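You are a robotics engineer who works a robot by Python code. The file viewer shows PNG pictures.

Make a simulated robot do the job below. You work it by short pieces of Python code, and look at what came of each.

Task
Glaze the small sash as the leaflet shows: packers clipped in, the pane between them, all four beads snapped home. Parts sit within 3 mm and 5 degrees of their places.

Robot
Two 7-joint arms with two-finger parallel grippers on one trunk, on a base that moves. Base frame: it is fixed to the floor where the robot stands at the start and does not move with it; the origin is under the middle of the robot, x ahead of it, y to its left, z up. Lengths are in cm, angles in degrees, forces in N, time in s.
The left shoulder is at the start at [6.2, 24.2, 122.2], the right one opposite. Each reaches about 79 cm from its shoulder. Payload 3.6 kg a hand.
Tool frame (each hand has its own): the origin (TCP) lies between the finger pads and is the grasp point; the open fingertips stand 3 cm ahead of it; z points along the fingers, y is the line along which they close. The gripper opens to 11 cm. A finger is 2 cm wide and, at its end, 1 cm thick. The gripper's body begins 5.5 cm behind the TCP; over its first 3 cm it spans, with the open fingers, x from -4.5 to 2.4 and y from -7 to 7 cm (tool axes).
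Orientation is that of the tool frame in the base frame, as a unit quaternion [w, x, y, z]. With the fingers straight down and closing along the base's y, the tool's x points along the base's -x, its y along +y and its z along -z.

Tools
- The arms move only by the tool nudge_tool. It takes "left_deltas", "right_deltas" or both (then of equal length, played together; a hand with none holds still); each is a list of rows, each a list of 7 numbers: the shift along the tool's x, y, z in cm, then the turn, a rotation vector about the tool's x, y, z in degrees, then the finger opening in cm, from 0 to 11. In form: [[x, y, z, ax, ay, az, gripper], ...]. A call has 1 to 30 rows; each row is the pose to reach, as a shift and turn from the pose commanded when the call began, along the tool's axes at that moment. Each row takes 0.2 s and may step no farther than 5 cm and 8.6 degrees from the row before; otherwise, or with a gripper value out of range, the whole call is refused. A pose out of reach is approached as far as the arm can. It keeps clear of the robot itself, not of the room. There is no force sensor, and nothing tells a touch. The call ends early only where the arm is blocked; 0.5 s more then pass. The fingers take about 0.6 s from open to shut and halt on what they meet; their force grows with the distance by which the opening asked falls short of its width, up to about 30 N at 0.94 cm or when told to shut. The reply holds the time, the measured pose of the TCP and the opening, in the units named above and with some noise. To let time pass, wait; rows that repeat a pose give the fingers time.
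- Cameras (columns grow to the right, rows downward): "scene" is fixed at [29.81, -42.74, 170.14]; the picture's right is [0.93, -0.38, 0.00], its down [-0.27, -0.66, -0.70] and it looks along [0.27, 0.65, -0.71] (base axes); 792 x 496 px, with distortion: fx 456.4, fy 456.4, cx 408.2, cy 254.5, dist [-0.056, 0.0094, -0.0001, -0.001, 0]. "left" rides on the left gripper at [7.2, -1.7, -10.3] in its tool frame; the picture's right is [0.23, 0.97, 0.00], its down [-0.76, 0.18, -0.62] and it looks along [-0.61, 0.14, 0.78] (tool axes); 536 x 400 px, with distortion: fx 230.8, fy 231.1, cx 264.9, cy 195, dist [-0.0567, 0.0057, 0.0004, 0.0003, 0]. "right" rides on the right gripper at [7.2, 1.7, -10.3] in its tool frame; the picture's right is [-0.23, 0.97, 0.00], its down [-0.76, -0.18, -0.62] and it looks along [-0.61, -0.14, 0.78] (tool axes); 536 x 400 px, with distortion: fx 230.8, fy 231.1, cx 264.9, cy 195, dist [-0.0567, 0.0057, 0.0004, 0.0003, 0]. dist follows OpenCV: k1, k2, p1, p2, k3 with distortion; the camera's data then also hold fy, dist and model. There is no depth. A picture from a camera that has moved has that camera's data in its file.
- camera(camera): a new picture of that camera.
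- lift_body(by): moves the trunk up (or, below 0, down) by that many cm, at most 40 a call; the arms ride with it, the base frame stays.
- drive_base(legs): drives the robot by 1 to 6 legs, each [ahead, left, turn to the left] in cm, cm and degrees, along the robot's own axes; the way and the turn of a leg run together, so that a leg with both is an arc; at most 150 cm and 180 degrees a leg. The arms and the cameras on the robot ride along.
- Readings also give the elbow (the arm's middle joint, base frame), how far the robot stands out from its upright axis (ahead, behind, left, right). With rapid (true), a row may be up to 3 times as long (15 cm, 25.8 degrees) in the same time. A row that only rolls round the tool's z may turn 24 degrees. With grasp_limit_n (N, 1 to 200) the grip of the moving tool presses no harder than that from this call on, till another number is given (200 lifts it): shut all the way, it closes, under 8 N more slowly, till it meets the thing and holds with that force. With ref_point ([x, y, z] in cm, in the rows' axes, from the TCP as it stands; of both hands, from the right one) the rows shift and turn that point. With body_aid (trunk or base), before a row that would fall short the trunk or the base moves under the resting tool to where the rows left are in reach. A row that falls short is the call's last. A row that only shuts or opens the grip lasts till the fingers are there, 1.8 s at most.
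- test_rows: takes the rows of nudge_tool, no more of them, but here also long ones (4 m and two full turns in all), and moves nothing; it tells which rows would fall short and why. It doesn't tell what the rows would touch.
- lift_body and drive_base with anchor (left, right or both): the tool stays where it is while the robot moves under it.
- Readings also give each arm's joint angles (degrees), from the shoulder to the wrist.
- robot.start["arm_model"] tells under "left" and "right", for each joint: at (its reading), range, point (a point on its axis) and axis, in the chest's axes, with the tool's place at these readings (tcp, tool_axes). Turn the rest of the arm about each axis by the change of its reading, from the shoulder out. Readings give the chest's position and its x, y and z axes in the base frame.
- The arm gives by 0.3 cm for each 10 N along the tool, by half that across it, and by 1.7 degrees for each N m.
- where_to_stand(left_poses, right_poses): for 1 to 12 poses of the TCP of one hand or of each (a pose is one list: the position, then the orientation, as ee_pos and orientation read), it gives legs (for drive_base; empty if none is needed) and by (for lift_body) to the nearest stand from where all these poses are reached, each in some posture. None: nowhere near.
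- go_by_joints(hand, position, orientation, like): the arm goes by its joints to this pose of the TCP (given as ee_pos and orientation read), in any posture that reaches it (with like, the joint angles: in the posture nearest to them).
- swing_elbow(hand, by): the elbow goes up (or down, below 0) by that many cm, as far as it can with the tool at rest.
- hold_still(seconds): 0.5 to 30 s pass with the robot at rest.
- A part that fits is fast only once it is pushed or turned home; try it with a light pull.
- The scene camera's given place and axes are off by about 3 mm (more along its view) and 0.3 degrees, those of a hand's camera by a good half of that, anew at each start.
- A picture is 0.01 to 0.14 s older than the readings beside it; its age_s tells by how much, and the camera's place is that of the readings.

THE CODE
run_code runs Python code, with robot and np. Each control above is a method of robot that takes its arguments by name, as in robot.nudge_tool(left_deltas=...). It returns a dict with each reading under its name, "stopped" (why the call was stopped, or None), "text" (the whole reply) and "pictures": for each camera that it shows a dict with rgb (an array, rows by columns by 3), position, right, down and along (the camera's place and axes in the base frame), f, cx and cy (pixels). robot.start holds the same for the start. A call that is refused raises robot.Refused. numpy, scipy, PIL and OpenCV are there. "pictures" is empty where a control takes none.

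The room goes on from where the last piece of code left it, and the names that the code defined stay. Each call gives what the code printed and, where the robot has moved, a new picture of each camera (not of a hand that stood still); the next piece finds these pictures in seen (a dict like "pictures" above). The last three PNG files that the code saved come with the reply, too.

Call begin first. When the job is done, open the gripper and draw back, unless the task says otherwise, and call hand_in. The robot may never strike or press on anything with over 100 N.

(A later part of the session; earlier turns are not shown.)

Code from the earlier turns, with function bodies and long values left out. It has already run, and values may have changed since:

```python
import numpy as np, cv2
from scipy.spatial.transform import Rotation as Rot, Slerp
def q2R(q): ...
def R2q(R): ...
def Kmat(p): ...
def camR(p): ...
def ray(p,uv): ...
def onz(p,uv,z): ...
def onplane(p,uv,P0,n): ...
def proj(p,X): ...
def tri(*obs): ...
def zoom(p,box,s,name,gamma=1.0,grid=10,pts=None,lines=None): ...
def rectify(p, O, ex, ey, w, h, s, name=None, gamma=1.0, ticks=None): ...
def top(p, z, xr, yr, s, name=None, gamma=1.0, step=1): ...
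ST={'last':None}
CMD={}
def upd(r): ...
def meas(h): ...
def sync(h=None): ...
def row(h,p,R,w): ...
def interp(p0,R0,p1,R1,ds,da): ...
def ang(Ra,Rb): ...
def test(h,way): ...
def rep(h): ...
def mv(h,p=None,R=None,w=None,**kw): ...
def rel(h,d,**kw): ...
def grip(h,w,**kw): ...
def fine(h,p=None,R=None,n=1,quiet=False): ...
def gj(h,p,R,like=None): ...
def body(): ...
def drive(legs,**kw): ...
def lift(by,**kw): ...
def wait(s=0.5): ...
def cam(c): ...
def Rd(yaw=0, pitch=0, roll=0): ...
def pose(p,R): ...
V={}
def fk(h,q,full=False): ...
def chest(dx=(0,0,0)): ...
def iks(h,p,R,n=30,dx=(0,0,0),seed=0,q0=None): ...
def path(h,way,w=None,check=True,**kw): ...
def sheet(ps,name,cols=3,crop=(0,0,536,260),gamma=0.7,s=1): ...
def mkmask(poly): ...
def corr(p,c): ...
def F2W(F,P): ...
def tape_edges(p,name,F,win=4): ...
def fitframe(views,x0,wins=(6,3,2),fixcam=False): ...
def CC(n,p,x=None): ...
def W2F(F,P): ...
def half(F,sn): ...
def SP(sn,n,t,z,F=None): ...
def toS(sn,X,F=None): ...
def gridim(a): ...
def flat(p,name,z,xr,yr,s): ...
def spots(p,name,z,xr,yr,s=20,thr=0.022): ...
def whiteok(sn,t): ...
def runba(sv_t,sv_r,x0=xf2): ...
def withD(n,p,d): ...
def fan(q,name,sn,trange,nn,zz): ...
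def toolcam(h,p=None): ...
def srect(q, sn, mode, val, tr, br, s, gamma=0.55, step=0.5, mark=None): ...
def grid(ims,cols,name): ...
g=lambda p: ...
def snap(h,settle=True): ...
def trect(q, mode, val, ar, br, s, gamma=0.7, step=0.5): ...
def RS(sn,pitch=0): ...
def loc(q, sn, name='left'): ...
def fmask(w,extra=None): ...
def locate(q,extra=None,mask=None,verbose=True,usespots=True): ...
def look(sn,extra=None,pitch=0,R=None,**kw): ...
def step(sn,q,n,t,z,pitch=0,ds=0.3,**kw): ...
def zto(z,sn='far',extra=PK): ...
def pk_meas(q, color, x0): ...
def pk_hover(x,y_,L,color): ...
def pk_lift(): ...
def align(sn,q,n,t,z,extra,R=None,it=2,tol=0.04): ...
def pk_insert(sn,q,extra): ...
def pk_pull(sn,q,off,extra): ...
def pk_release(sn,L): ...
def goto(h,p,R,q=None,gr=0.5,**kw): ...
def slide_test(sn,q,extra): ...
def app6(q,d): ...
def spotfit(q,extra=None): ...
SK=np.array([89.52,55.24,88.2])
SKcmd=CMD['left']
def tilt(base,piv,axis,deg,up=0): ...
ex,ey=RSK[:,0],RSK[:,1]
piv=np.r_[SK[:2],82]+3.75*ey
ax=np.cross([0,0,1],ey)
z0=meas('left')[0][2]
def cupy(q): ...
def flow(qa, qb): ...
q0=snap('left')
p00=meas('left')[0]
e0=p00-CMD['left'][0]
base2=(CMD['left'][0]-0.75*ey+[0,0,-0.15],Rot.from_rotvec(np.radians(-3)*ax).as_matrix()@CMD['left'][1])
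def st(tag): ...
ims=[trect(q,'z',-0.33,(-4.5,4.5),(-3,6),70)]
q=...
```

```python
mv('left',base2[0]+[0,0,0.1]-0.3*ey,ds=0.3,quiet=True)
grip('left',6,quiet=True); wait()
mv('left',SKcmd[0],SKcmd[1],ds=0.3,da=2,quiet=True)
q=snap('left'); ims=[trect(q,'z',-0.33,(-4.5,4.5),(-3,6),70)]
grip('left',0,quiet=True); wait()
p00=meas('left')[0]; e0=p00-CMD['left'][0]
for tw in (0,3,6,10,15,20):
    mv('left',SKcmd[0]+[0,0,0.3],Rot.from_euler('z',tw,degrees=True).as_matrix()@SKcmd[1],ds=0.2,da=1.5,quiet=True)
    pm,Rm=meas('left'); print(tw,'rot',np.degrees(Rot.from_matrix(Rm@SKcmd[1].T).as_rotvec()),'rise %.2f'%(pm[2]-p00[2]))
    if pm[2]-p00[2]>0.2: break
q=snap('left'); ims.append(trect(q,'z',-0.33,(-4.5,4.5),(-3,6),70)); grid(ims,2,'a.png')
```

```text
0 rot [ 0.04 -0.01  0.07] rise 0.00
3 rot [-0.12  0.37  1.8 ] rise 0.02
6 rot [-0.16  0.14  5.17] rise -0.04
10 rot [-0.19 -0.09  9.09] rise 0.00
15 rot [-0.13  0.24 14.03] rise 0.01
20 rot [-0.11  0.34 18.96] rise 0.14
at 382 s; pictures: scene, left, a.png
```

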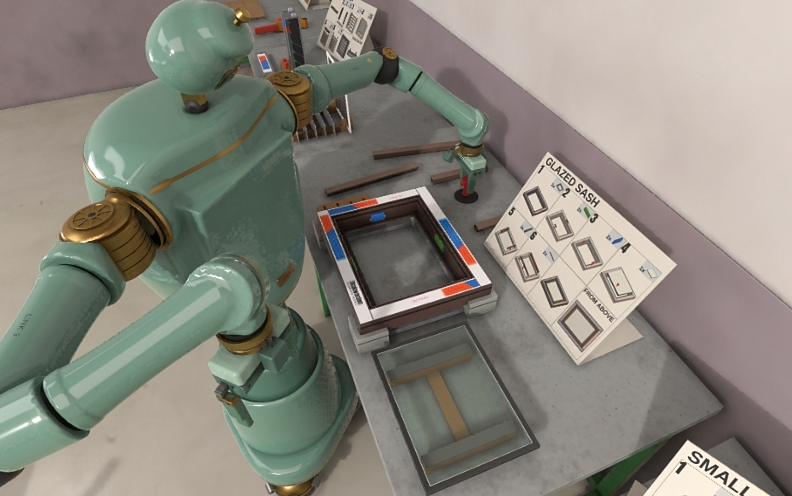

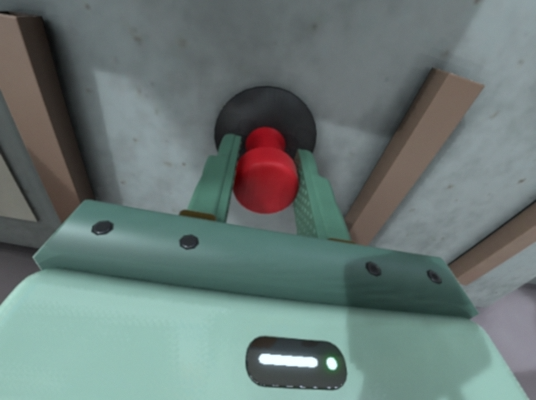

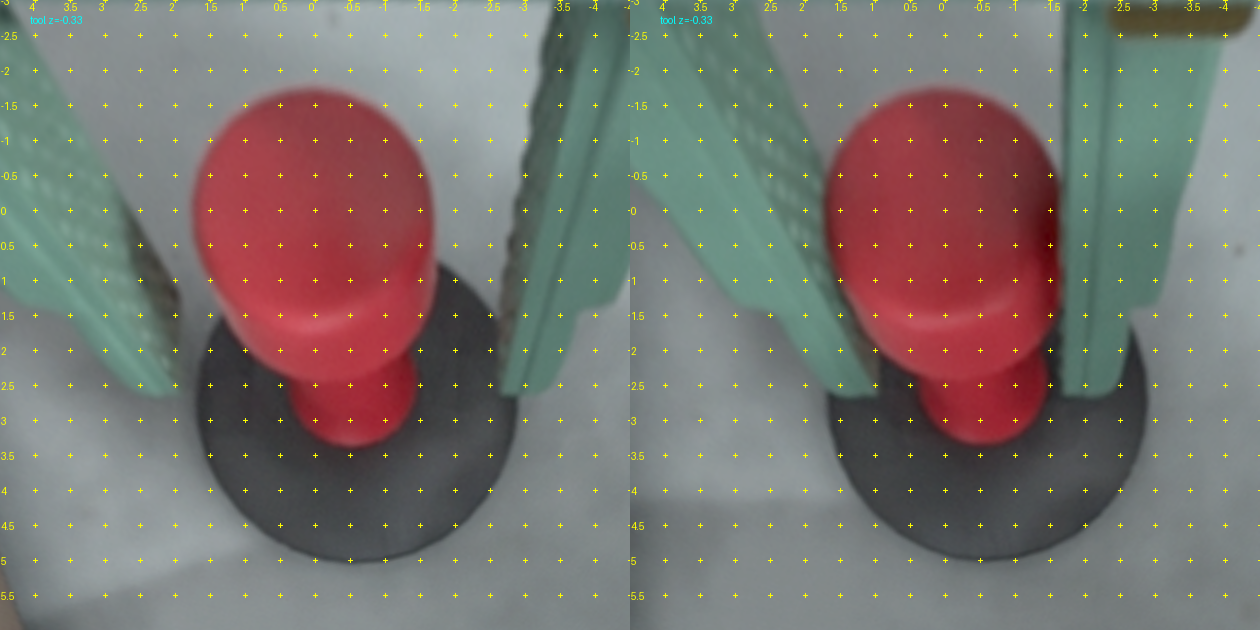

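```python
mv('left',SKcmd[0]+[0,0,0.05],SKcmd[1],ds=0.2,da=2,quiet=True)
grip('left',6,quiet=True); wait(); mv('left',SKcmd[0],SKcmd[1],quiet=True); grip('left',0,quiet=True); wait()
p00=meas('left')[0]; e0=p00-CMD['left'][0]; print('e0',e0)
pc=np.r_[SK[:2],82]
for deg,lat in ((4,0),(6,0),(7,0.1),(7.5,0.2),(8,0.3),(8,0.4),(8.5,0.45),(9,0.5),(9,0.6),(9.5,0.65),(10,0.7)):
    p,R=tilt(SKcmd,pc,ax,deg,0.25+0.02*deg); mv('left',p+lat*ey,R,ds=0.2,da=1,quiet=True)
    q,e=st((deg,lat))
    if deg>6 and e[2]>-0.05 and e@ey>-0.12: break
grid([trect(q,'z',-0.33,(-4.5,4.5),(-3,6),70)],2,'a.png')
```

```text
e0 [-0.05 -0.09  0.1 ]
(4, 0) hand tilt 3.44 err lat -0.14 z -0.16 moved lat 0.26 z 0.15 cup y -0.05 w 3.45
(6, 0) hand tilt 5.46 err lat -0.05 z -0.18 moved lat 0.56 z 0.15 cup y 0.03 w 3.45
(7, 0.1) hand tilt 6.95 err lat -0.20 z -0.17 moved lat 0.60 z 0.17 cup y 0.15 w 3.45
(7.5, 0.2) hand tilt 7.78 err lat -0.35 z -0.16 moved lat 0.60 z 0.18 cup y 0.28 w 3.46
(8, 0.3) hand tilt 7.89 err lat -0.58 z -0.15 moved lat 0.53 z 0.20 cup y 0.24 w 3.46
(8, 0.4) hand tilt 8.14 err lat -0.64 z -0.12 moved lat 0.57 z 0.23 cup y 0.21 w 3.43
(8.5, 0.45) hand tilt 8.76 err lat -0.65 z -0.07 moved lat 0.66 z 0.28 cup y 0.26 w 3.46
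(9, 0.5) hand tilt 9.27 err lat -0.72 z -0.03 moved lat 0.69 z 0.32 cup y 0.28 w 3.46
(9, 0.6) hand tilt 9.40 err lat -0.85 z 0.01 moved lat 0.66 z 0.36 cup y 0.29 w 3.46
(9.5, 0.65) hand tilt 10.08 err lat -0.77 z -0.01 moved lat 0.84 z 0.34 cup y 0.30 w 3.46
(10, 0.7) hand tilt 10.58 err lat -0.83 z -0.00 moved lat 0.88 z 0.35 cup y 0.35 w 3.47
at 398 s; pictures: scene, left, a.png
```

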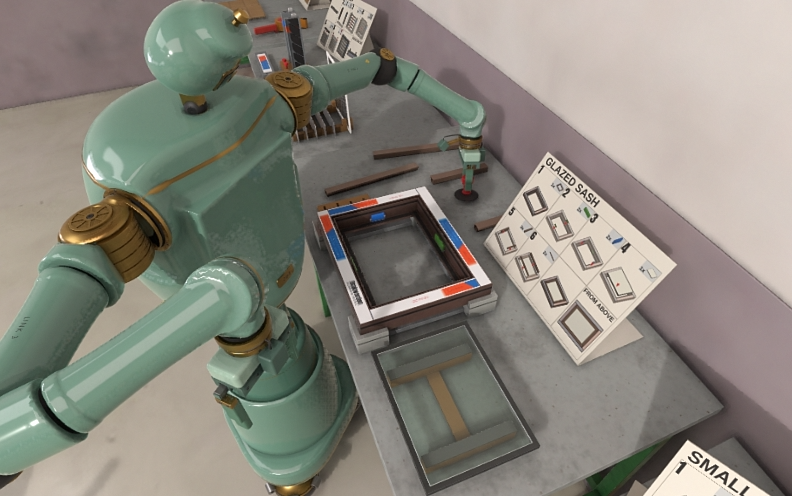

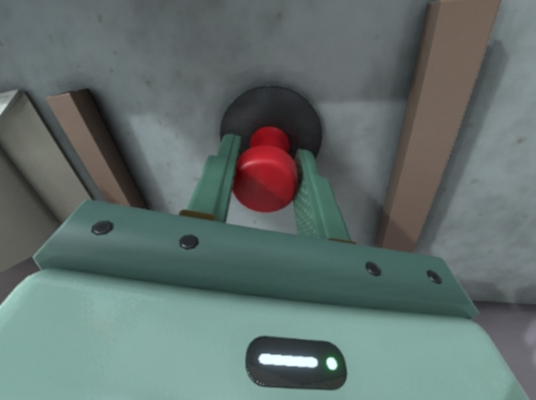

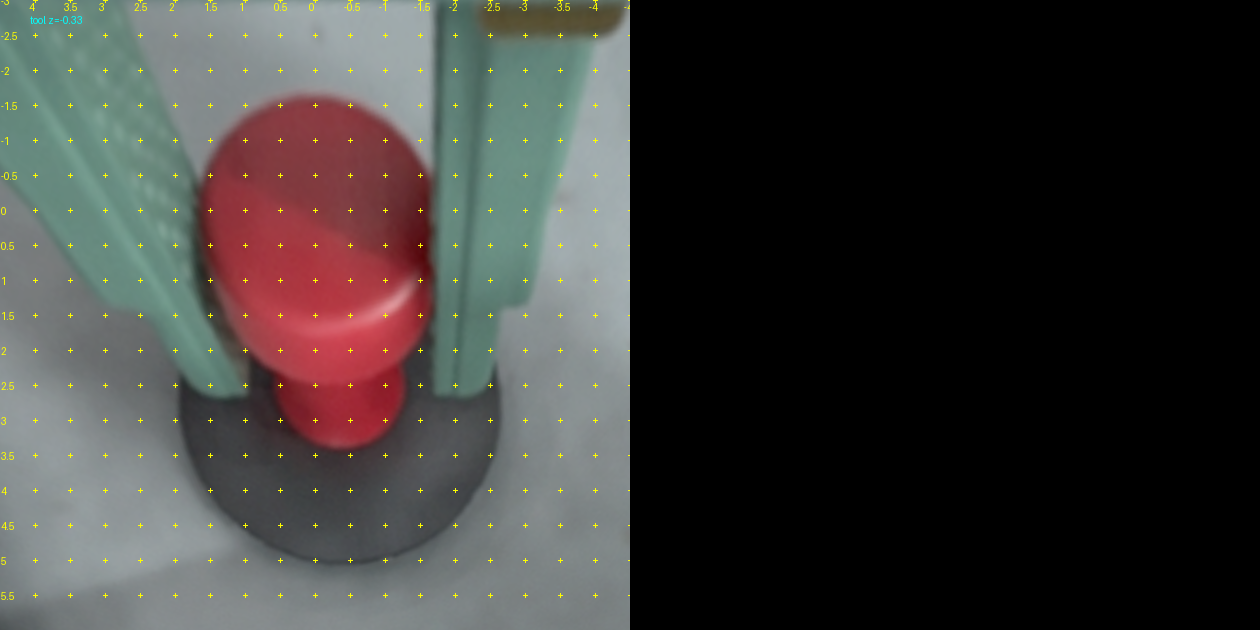

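```python
wait(8); q,e=st('after 8 s')
b3=CMD['left']
if e@ey<-0.3:
    for dz in (0.1,0.2,0.3,0.4,0.5,0.6):
        mv('left',b3[0]+[0,0,dz],ds=0.1,quiet=True); q,e=st(dz)
        if e@ey>-0.25: break
grid([trect(q,'z',-0.33,(-4.5,4.5),(-3,6),70)],1,'a.png')
```

```text
after 8 s hand tilt 10.46 err lat -0.89 z 0.10 moved lat 0.82 z 0.45 cup y 0.39 w 3.48
0.1 hand tilt 10.67 err lat -0.89 z 0.01 moved lat 0.82 z 0.46 cup y 0.31 w 3.46
0.2 hand tilt 10.58 err lat -0.86 z -0.05 moved lat 0.85 z 0.50 cup y 0.33 w 3.46
0.3 hand tilt 10.60 err lat -0.85 z -0.04 moved lat 0.86 z 0.61 cup y 0.30 w 3.46
0.4 hand tilt 10.46 err lat -0.82 z -0.19 moved lat 0.89 z 0.56 cup y 0.24 w 3.46
0.5 hand tilt 10.50 err lat -0.87 z -0.19 moved lat 0.84 z 0.66 cup y 0.19 w 3.46
0.6 hand tilt 10.50 err lat -0.86 z -0.06 moved lat 0.85 z 0.89 cup y 0.25 w 3.46
at 412 s; pictures: scene, left, a.png
```

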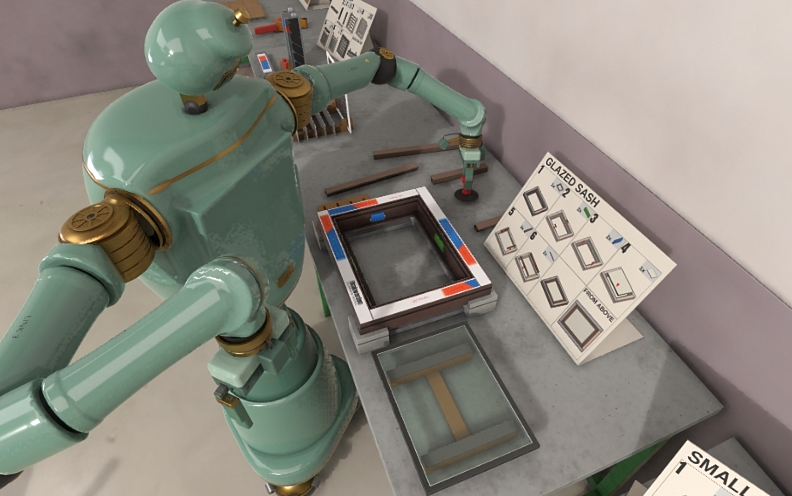

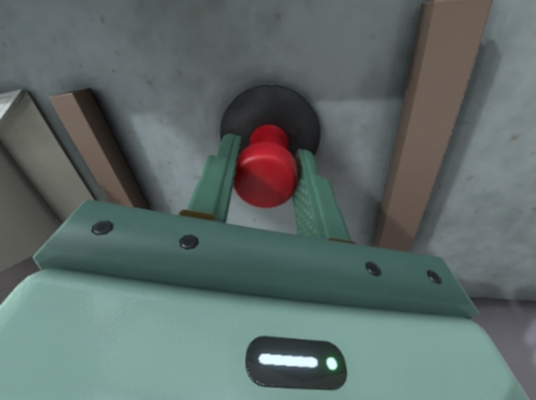

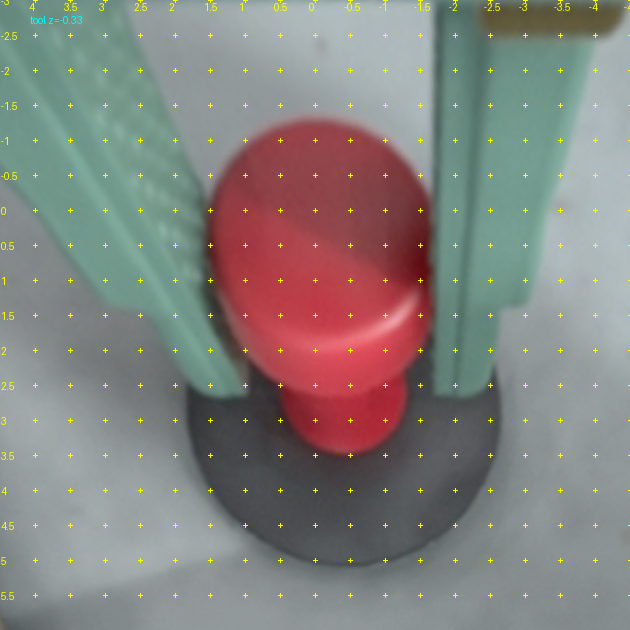

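```python
mv('left',CMD['left'][0]-1.0*ey+[0,0,-0.2],Rot.from_rotvec(np.radians(-5)*ax).as_matrix()@CMD['left'][1],ds=0.3,quiet=True)
def regrip():
    grip('left',6,quiet=True); wait(); mv('left',SKcmd[0],SKcmd[1],ds=0.4,da=2,quiet=True); grip('left',0,quiet=True); wait()
regrip()
p00=meas('left')[0]; e0=np.array([-0.03,-0.1,0.06]); print(p00-CMD['left'][0])
for deg in (5,8,10,11,12,13,14,15,16,17,18):
    p,R=tilt(SKcmd,piv,ax,deg,0.45); mv('left',p,R,ds=0.2,da=1,quiet=True)
    q,e=st(deg)
    if deg>6 and e[2]>-0.08 and e@ey>-0.15: break
grid([trect(q,'z',-0.33,(-4.5,4.5),(-3,6),70)],1,'a.png')
```

```text
[-0.06 -0.13 -0.06]
5 hand tilt 4.78 err lat -0.12 z -0.52 moved lat 0.44 z 0.35 cup y 0.05 w 3.42
8 hand tilt 7.67 err lat -0.23 z -0.60 moved lat 0.66 z 0.43 cup y 0.19 w 3.42
10 hand tilt 9.66 err lat -0.42 z -0.62 moved lat 0.69 z 0.51 cup y 0.35 w 3.47
11 hand tilt 10.59 err lat -0.60 z -0.55 moved lat 0.62 z 0.62 cup y 0.42 w 3.47
12 hand tilt 11.85 err lat -0.67 z -0.52 moved lat 0.67 z 0.70 cup y 0.51 w 3.48
13 hand tilt 12.63 err lat -0.61 z -0.58 moved lat 0.84 z 0.68 cup y 0.54 w 3.47
14 hand tilt 13.85 err lat -0.57 z -0.43 moved lat 0.99 z 0.87 cup y 0.66 w 3.52
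15 hand tilt 14.80 err lat -0.72 z -0.28 moved lat 0.96 z 1.05 cup y 0.71 w 3.51
16 hand tilt 15.75 err lat -0.83 z -0.13 moved lat 0.96 z 1.24 cup y 0.72 w 3.53
17 hand tilt 16.99 err lat -0.76 z -0.10 moved lat 1.15 z 1.30 cup y 0.79 w 3.53
18 hand tilt 17.83 err lat -0.74 z -0.09 moved lat 1.29 z 1.34 cup y 0.91 w 3.54
at 429 s; pictures: scene, left, a.png
```

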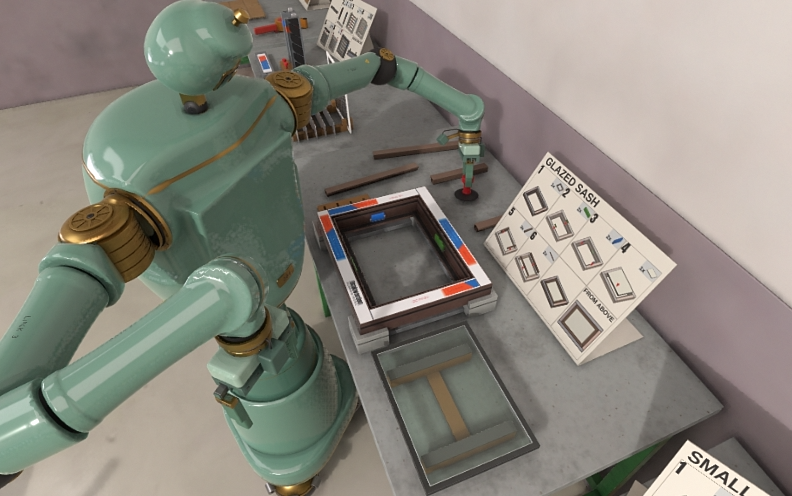

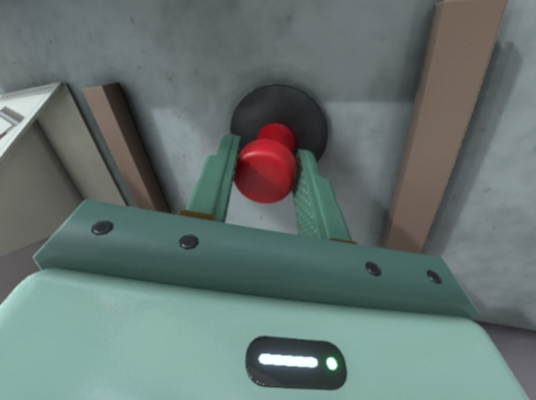

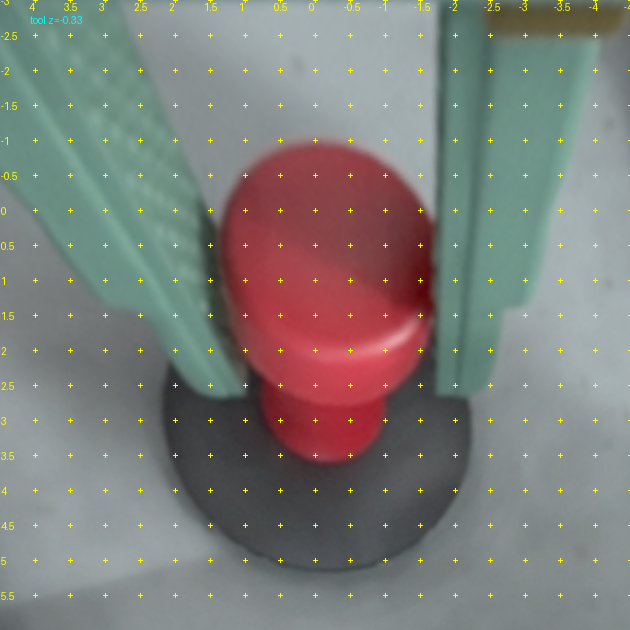

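```python
mv('left',CMD['left'][0]-1.1*ey+[0,0,-0.2],Rot.from_rotvec(np.radians(-7)*ax).as_matrix()@CMD['left'][1],ds=0.3,quiet=True)
grip('left',6,quiet=True); wait(); mv('left',SKcmd[0],SKcmd[1],ds=0.4,da=2,quiet=True)
DEEP=(SKcmd[0]+[0,0,-1.2],SKcmd[1]); mv('left',*DEEP,ds=0.4); grip('left',0,quiet=True); wait()
p00=meas('left')[0]; print(p00-CMD['left'][0])
K=np.r_[SK[:2],87.45]
def stilt(q):
    # lean of the lifter from the fixed cup centre and the hand pose
    Kt=q['tp']+q['tR']@[0,0,-0.8]; return np.degrees(np.arctan2((Kt-pc)@ey,5.45))
d=0.5
for deg in (6,12,16,20,23,26,29):
    p,R=tilt(DEEP,K,ax,deg,0.25); mv('left',p+d*ey,R,ds=0.2,da=1.5,quiet=True)
    q,e=st((deg,round(d,2))); print('     lean about %.1f'%stilt(q))
    d+=0.6*(e@ey+0.35)
    if deg>12 and abs(e@ey)<0.1 and abs(e[2])<0.1 and deg-np.degrees(Rot.from_matrix(meas('left')[1]@SKcmd[1].T).as_rotvec())@ax<0.3: break
zoom(q,(180,50,360,230),5,'a.png',0.7)
```

```text
left t 434.1 pos [89.45 55.18 86.59] err [ 0.05 -0.14 -0.03] rot err [-0.2  -0.08  0.29] w 6.01 elb [68.39, 68.01, 121.07] q [83.8, 77.0, -111.9, 72.1, 116.9, -67.2, 36.4]
[-0.14 -0.04  0.05]
(6, 0.5) hand tilt 5.08 err lat -0.18 z -0.08 moved lat 0.22 z 0.18 cup y 0.20 w 3.45
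     lean about 3.4
(12, np.float64(0.6)) hand tilt 10.81 err lat -0.02 z -0.03 moved lat 0.40 z 0.24 cup y 0.65 w 3.48
     lean about 5.0
(16, np.float64(0.8)) hand tilt 14.83 err lat -0.13 z -0.02 moved lat 0.43 z 0.26 cup y 1.00 w 3.52
     lean about 6.0
(20, np.float64(0.93)) hand tilt 18.09 err lat -0.09 z 0.20 moved lat 0.55 z 0.50 cup y 1.17 w 3.54
     lean about 7.2
(23, np.float64(1.09)) hand tilt 22.34 err lat 0.06 z 0.44 moved lat 0.82 z 0.75 cup y 1.25 w 3.53
     lean about 11.1
(26, np.float64(1.34)) hand tilt 25.33 err lat 0.16 z 0.51 moved lat 1.12 z 0.84 cup y 1.26 w 3.55
     lean about 15.0
(29, np.float64(1.64)) hand tilt 28.56 err lat 0.21 z 0.64 moved lat 1.43 z 0.99 cup y 1.35 w 3.55
     lean about 17.9
at 445 s; pictures: scene, left, a.png
```

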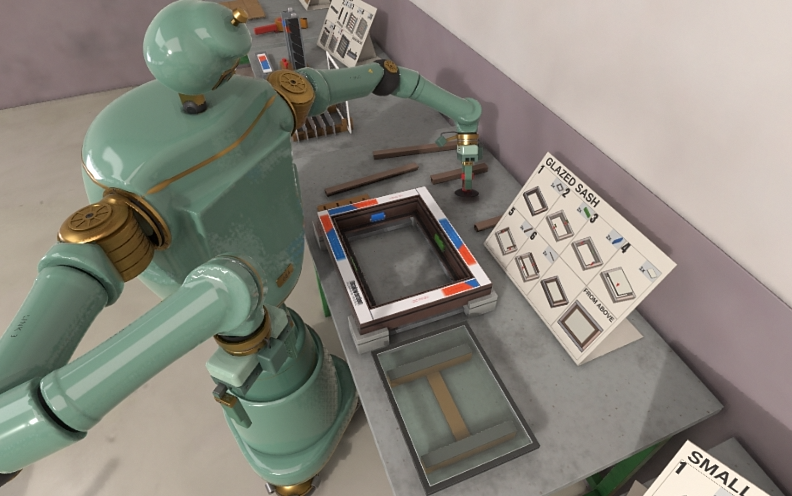

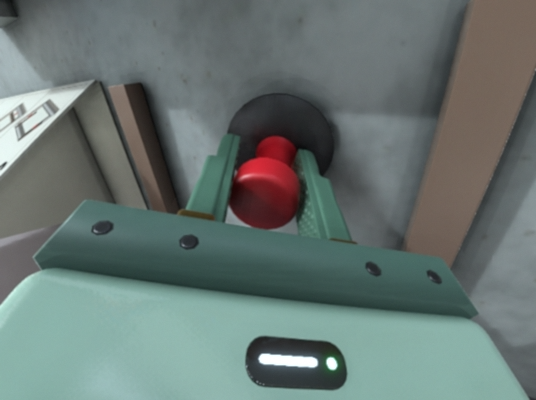

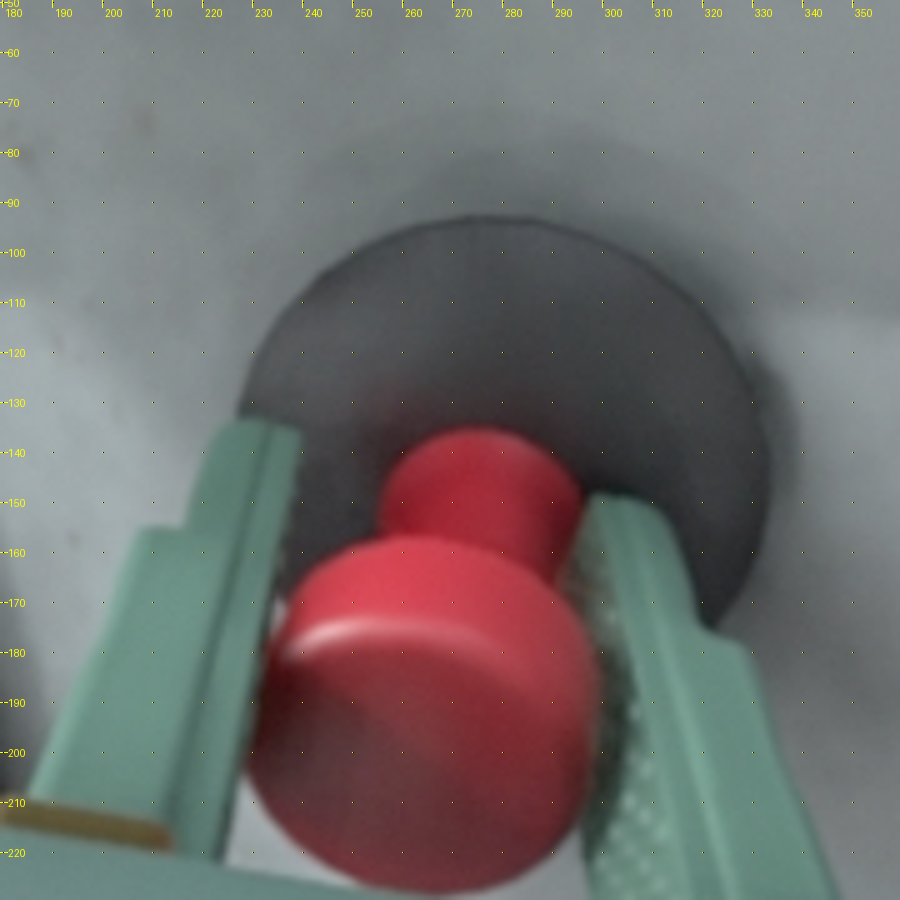

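```python
p,R=tilt(DEEP,K,ax,26,1.2); mv('left',p+1.3*ey,R,ds=0.3,da=2,quiet=True)
p,R=tilt(DEEP,K,ax,12.3,0.8); mv('left',p,R,ds=0.3,da=3,quiet=True); q,e=st('upright')
for up in (0.4,0.2,0.08):
    p,R=tilt(DEEP,K,ax,12.3,up); mv('left',p,R,ds=0.2,quiet=True); print(up,meas('left')[0]-CMD['left'][0])
grip('left',6.5,quiet=True); wait()
mv('left',*DEEP,ds=0.4,da=3,quiet=True)
q=snap('left'); print(q['tp']); a=trect(q,'z',q['tp'][2]-88.2,(-4.5,4.5),(-3,6),70)
grid([a],1,'a.png')
```

```text
upright hand tilt 12.43 err lat 0.05 z -0.01 moved lat -0.14 z 0.81 cup y 1.24 w 3.54
0.4 [ 0.05 -0.15 -0.02]
0.2 [-0.04 -0.04  0.04]
0.08 [-0.04 -0.05  0.15]
[89.36 55.19 86.67]
at 453 s; pictures: scene, left, a.png
```

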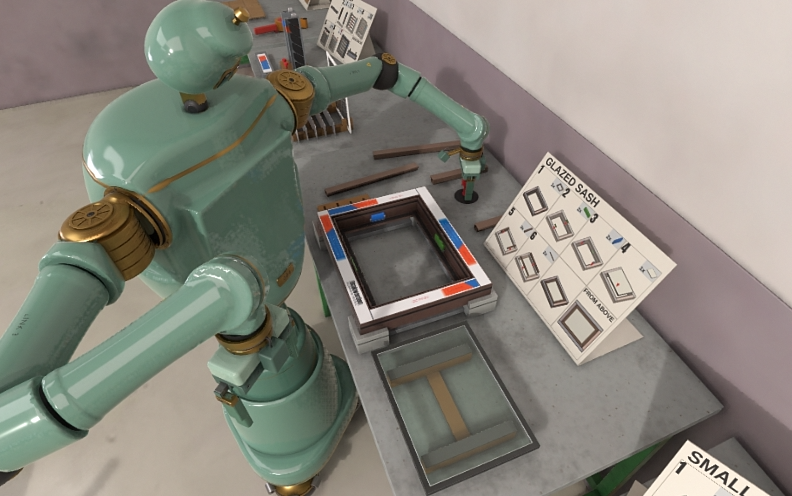

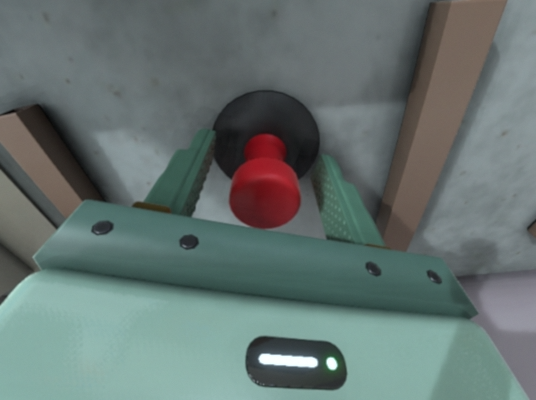

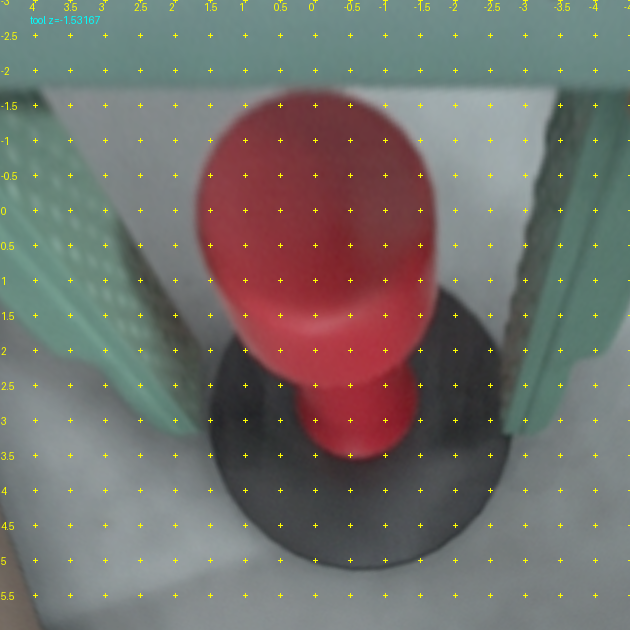

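```python
grip('left',0,quiet=True); wait(); z0=meas('left')[0][2]
mv('left',DEEP[0]+[0,0,0.45],ds=0.1); rise=meas('left')[0][2]-z0; print('rise',rise)
if rise>0.3:
    path('left',[(DEEP[0]+[0,0,17],None),((72,36,105),Rd(-30))],ds=3)
    q=snap('left'); V['held']=q
    grid([trect(q,'z',4.55,(-5,5),(-4,5),80)],1,'a.png')
```

```text
left t 454.9 pos [89.39 55.18 86.61] err [-0.01 -0.14 -0.46] rot err [-0.27  0.17  0.18] w 3.45 elb [67.93, 68.59, 120.02] q [72.4, 77.6, -97.2, 72.1, 114.6, -70.5, 37.8]
rise 0.0
at 455 s; pictures: scene, left
```

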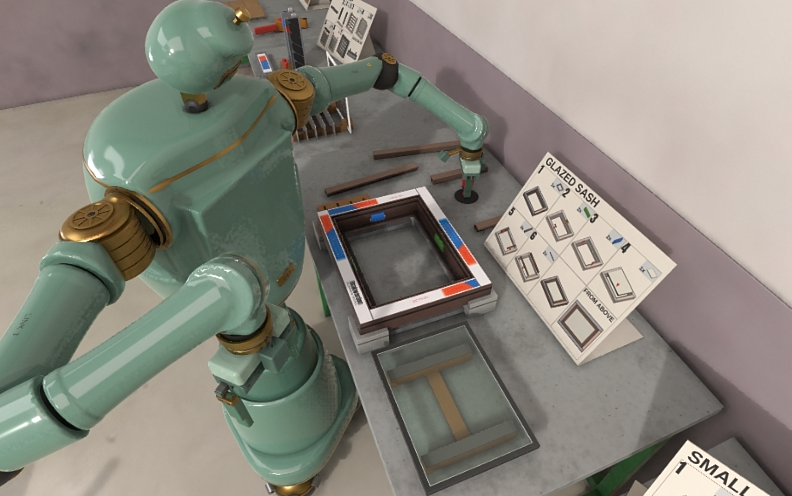

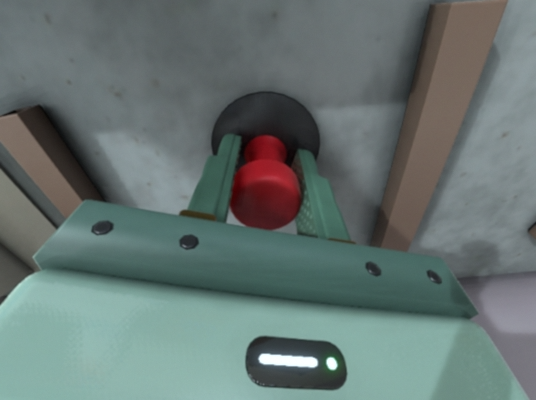

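```python
mv('left',*DEEP,ds=0.2,quiet=True); p00=meas('left')[0]; e0=p00-CMD['left'][0]; print(e0)
free=False
for deg,d,up in ((6,0.35,0.2),(12,0.55,0.25),(16,0.72,0.35),(18,0.8,0.45),(20,0.88,0.6),(21.5,0.97,0.75),(23,1.07,0.9),(24.5,1.17,1.05),(26,1.27,1.2)):
    p,R=tilt(DEEP,K,ax,deg,up); mv('left',p+d*ey,R,ds=0.2,da=1.5,quiet=True)
    q,e=st((deg,d,up)); lag=deg-np.degrees(Rot.from_matrix(meas('left')[1]@SKcmd[1].T).as_rotvec())@ax; print('     lean about %.1f lag %.2f'%(stilt(q),lag))
    if deg>17 and lag<0.5 and e[2]>-0.1: free=True; break
print(free)
```

```text
[-0.01 -0.14 -0.01]
(6, 0.35, 0.2) hand tilt 5.16 err lat -0.06 z 0.13 moved lat 0.20 z 0.33 cup y 0.22 w 3.45
     lean about 2.4 lag 0.84
(12, 0.55, 0.25) hand tilt 10.65 err lat -0.00 z -0.01 moved lat 0.37 z 0.25 cup y 0.58 w 3.47
     lean about 4.1 lag 1.35
(16, 0.72, 0.35) hand tilt 14.77 err lat -0.16 z 0.03 moved lat 0.33 z 0.40 cup y 0.96 w 3.52
     lean about 5.2 lag 1.23
(18, 0.8, 0.45) hand tilt 16.78 err lat -0.04 z 0.04 moved lat 0.50 z 0.52 cup y 1.09 w 3.54
     lean about 6.6 lag 1.22
(20, 0.88, 0.6) hand tilt 18.34 err lat -0.04 z -0.18 moved lat 0.55 z 0.46 cup y 1.19 w 3.56
     lean about 7.3 lag 1.66
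(21.5, 0.97, 0.75) hand tilt 19.25 err lat -0.04 z -0.16 moved lat 0.62 z 0.63 cup y 1.24 w 3.56
     lean about 8.2 lag 2.25
(23, 1.07, 0.9) hand tilt 23.22 err lat 0.07 z 0.05 moved lat 0.81 z 1.00 cup y 1.27 w 3.54
     lean about 10.9 lag -0.22
True
at 465 s; pictures: scene, left
```

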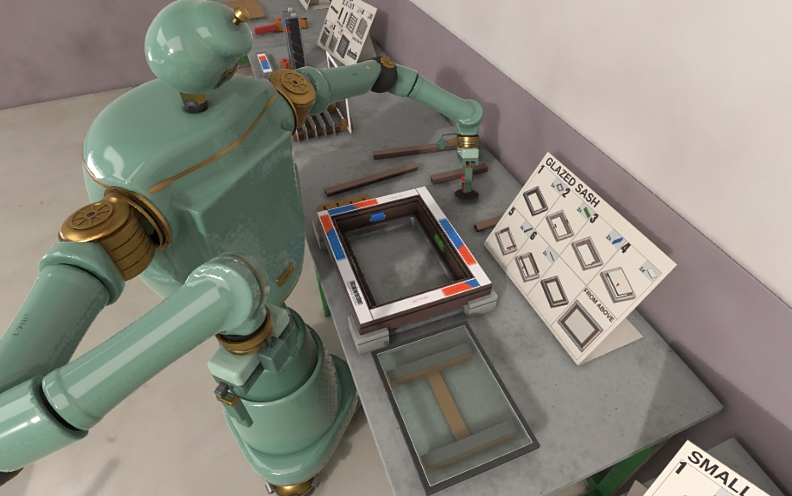

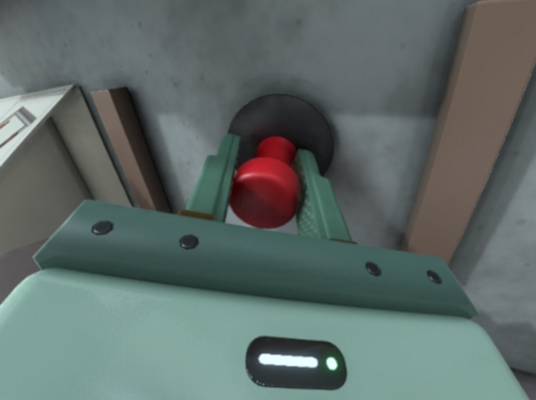

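```python
path('left',[(CMD['left'][0]+[0,0,3],None),(DEEP[0]+[0,0,18],Rd(-25,0,12.3)),((68,34,106),Rd(-45,0,12.3))],ds=3)
def drive_to(x,y_,h,turn_first=True):
    X,Y,H=ST['last']['robot x, y, heading']; legs=[]
    if turn_first and abs(h-H)>0.5: legs.append([0,0,h-H]); H=h
    c,s=np.cos(np.radians(H)),np.sin(np.radians(H)); legs.append([c*(x-X)+s*(y_-Y),-s*(x-X)+c*(y_-Y),0])
    if not turn_first and abs(h-H)>0.5: legs.append([0,0,h-H])
    return drive(legs)
drive_to(17,10,-15)
print(meas('left')[0],meas('right')[0],ST['last']['left_width'])
scn=CC('scene',cam('scene'))
```

```text
left t 468.8 pos [ 68.02  33.9  105.91] err [ 0.02 -0.1  -0.09] rot err [0.16 0.08 0.16] w 3.54 elb [69.56, 65.4, 123.05] q [92.6, 73.3, -84.1, 122.0, 130.0, -100.8, 79.4]
base [16.79, 9.75, -15.0] chest [20.56, 8.89, 123.82] [0.102, -0.0268, 0.9944] out [44.0, 32.0, 60.0, 59.3] travel [-35.2, 41.1]
[ 61.71  28.33 106.12] [ 42.18 -26.74 112.04] 3.54
at 473 s; pictures: scene, right, left
```

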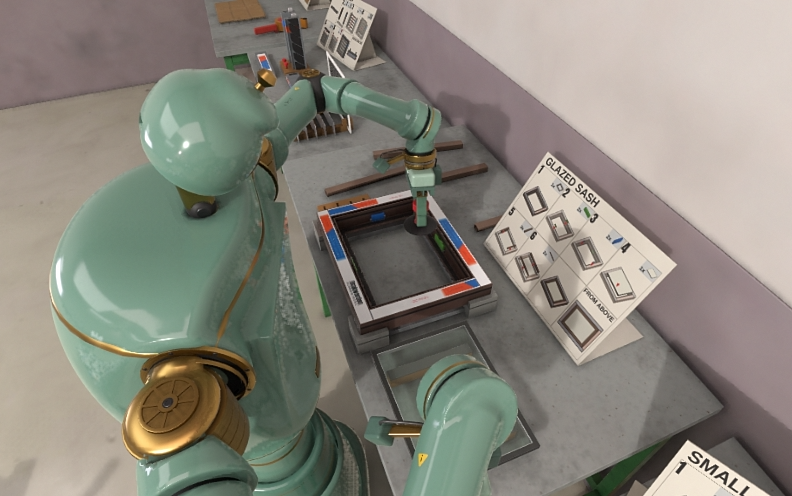

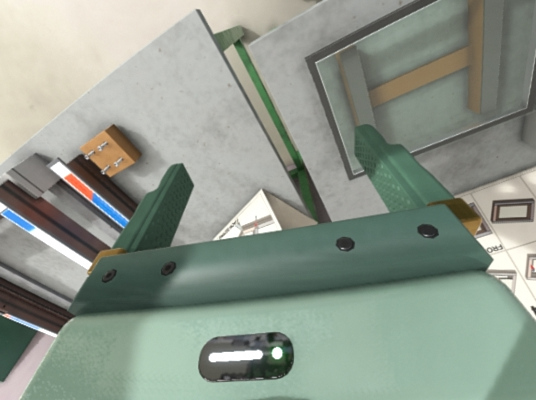

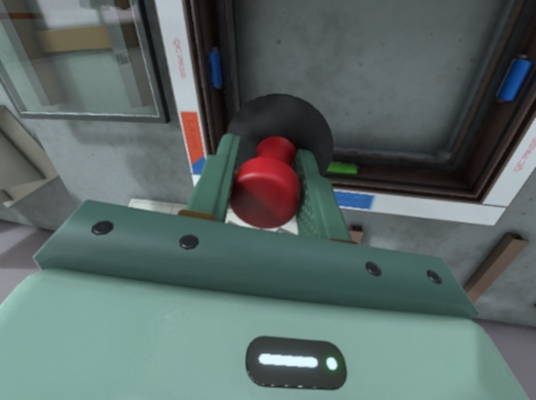

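```python
mv('right',(33,-40,114),Rd(-30),ds=4)
pv=[]
for p,yaw,pit in [((60,0,104),0,0),((54,-8,100),-90,0),((50,-4,102),-140,0),((58,-2,98),-45,0)]:
    try:
        mv('left',p,Rd(yaw,pit,6),ds=3,da=8); pv.append(snap('left'))
    except RuntimeError as e: print(e)
sheet(pv,'a.png',cols=2,s=1.5,gamma=0.8)
scn=CC('scene',cam('scene'))
```

```text
Traceback (most recent call last):
  File "code79", line 2, in <module>
    mv('right',(33,-40,114),Rd(-30),ds=4)
    ~~^^^^^^^^^^^^^^^^^^^^^^^^^^^^^^^^^^^
RuntimeError: not moved: right hand would fall short: row 1 (row 1: joint 7 at its end (1 is at the shoulder); short by 7.0 cm and 7.0 degrees; another posture of the arm reaches the last pose; with body_aid the robot looks for a place from which the rows are in reach)
at 473 s; pictures: scene
```

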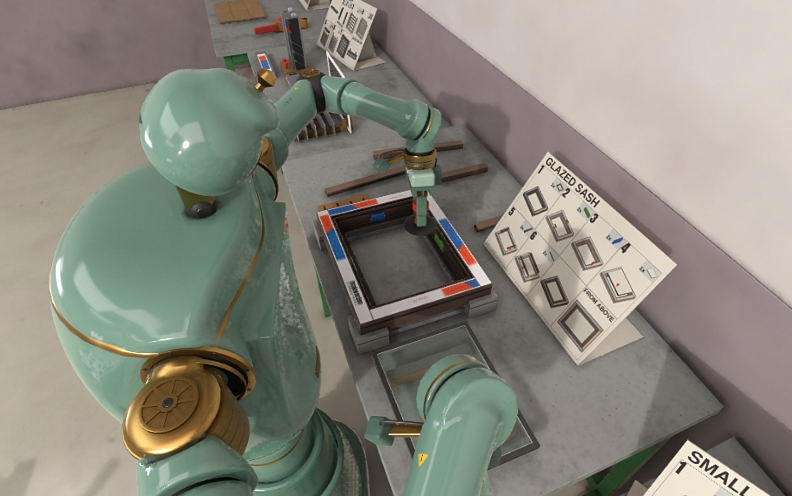

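```python
mv('right',(42,-42,112),Rd(10),ds=4)
pv=[]
for p,yaw,pit in [((60,0,104),0,0),((54,-8,100),-90,0),((50,-4,102),-140,0),((58,-2,98),-45,0)]:
    try:
        mv('left',p,Rd(yaw,pit,6),ds=3,da=8); pv.append(snap('left'))
    except RuntimeError as e: print(e)
sheet(pv,'a.png',cols=2,s=1.5,gamma=0.8)
```

```text
Traceback (most recent call last):
  File "code80", line 2, in <module>
    mv('right',(42,-42,112),Rd(10),ds=4)
    ~~^^^^^^^^^^^^^^^^^^^^^^^^^^^^^^^^^^
RuntimeError: not moved: right hand would fall short: row 1 (row 1: joint 3, 7 at its end (1 is at the shoulder); short by 10.0 cm and 17.0 degrees; another posture of the arm reaches the last pose; with body_aid the robot looks for a place from which the rows are in reach)
at 473 s; pictures: scene
```

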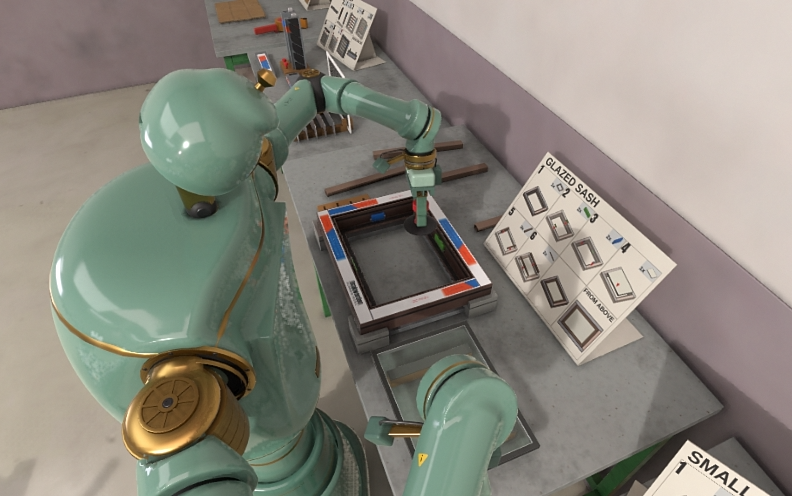

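```python
mv('right',(36,-44,112),Rd(-70),ds=4)
pv=[]
for p,yaw,pit in [((60,0,104),0,0),((54,-8,100),-90,0),((50,-4,102),-140,0),((58,-2,98),-45,0)]:
    try:
        mv('left',p,Rd(yaw,pit,6),ds=3,da=8); pv.append(snap('left'))
    except RuntimeError as e: print(e)
sheet(pv,'a.png',cols=2,s=1.5,gamma=0.8)
```

```text
right t 475.4 pos [ 36.05 -44.24 111.87] err [ 0.05 -0.24 -0.13] rot err [ 0.25 -0.04  0.11] w 10.99 elb [7.54, -45.16, 124.4] q [95.7, 95.7, -75.6, 117.7, -128.9, 128.1, -148.2]
left t 477.9 pos [ 60.07   0.07 103.97] err [ 0.07  0.07 -0.03] rot err [ 0.16  0.23 -0.01] w 3.54 elb [60.04, 30.66, 124.62] q [98.1, 18.8, -93.8, 99.5, 120.5, -96.9, 125.1]
left t 481.3 pos [54.06 -8.06 99.89] err [ 0.06 -0.06 -0.11] rot err [ 0.24  0.08 -0.01] w 3.54 elb [57.64, 20.96, 117.25] q [83.6, -0.3, -84.3, 84.2, 121.0, -114.8, 46.9]
left t 483.6 pos [ 50.04  -3.96 102.01] err [0.04 0.04 0.01] rot err [ 0.33  0.02 -0.2 ] w 3.54 elb [57.89, 22.39, 117.28] q [83.1, 2.7, -82.1, 98.4, 129.2, -128.0, 15.4]
left t 487.6 pos [58.1  -1.9  97.81] err [ 0.1   0.1  -0.19] rot err [ 0.07  0.08 -0.23] w 3.54 elb [59.06, 28.48, 117.24] q [83.8, 14.1, -87.7, 94.5, 114.5, -103.5, 82.2]
at 488 s; pictures: scene, right, left, a.png
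```

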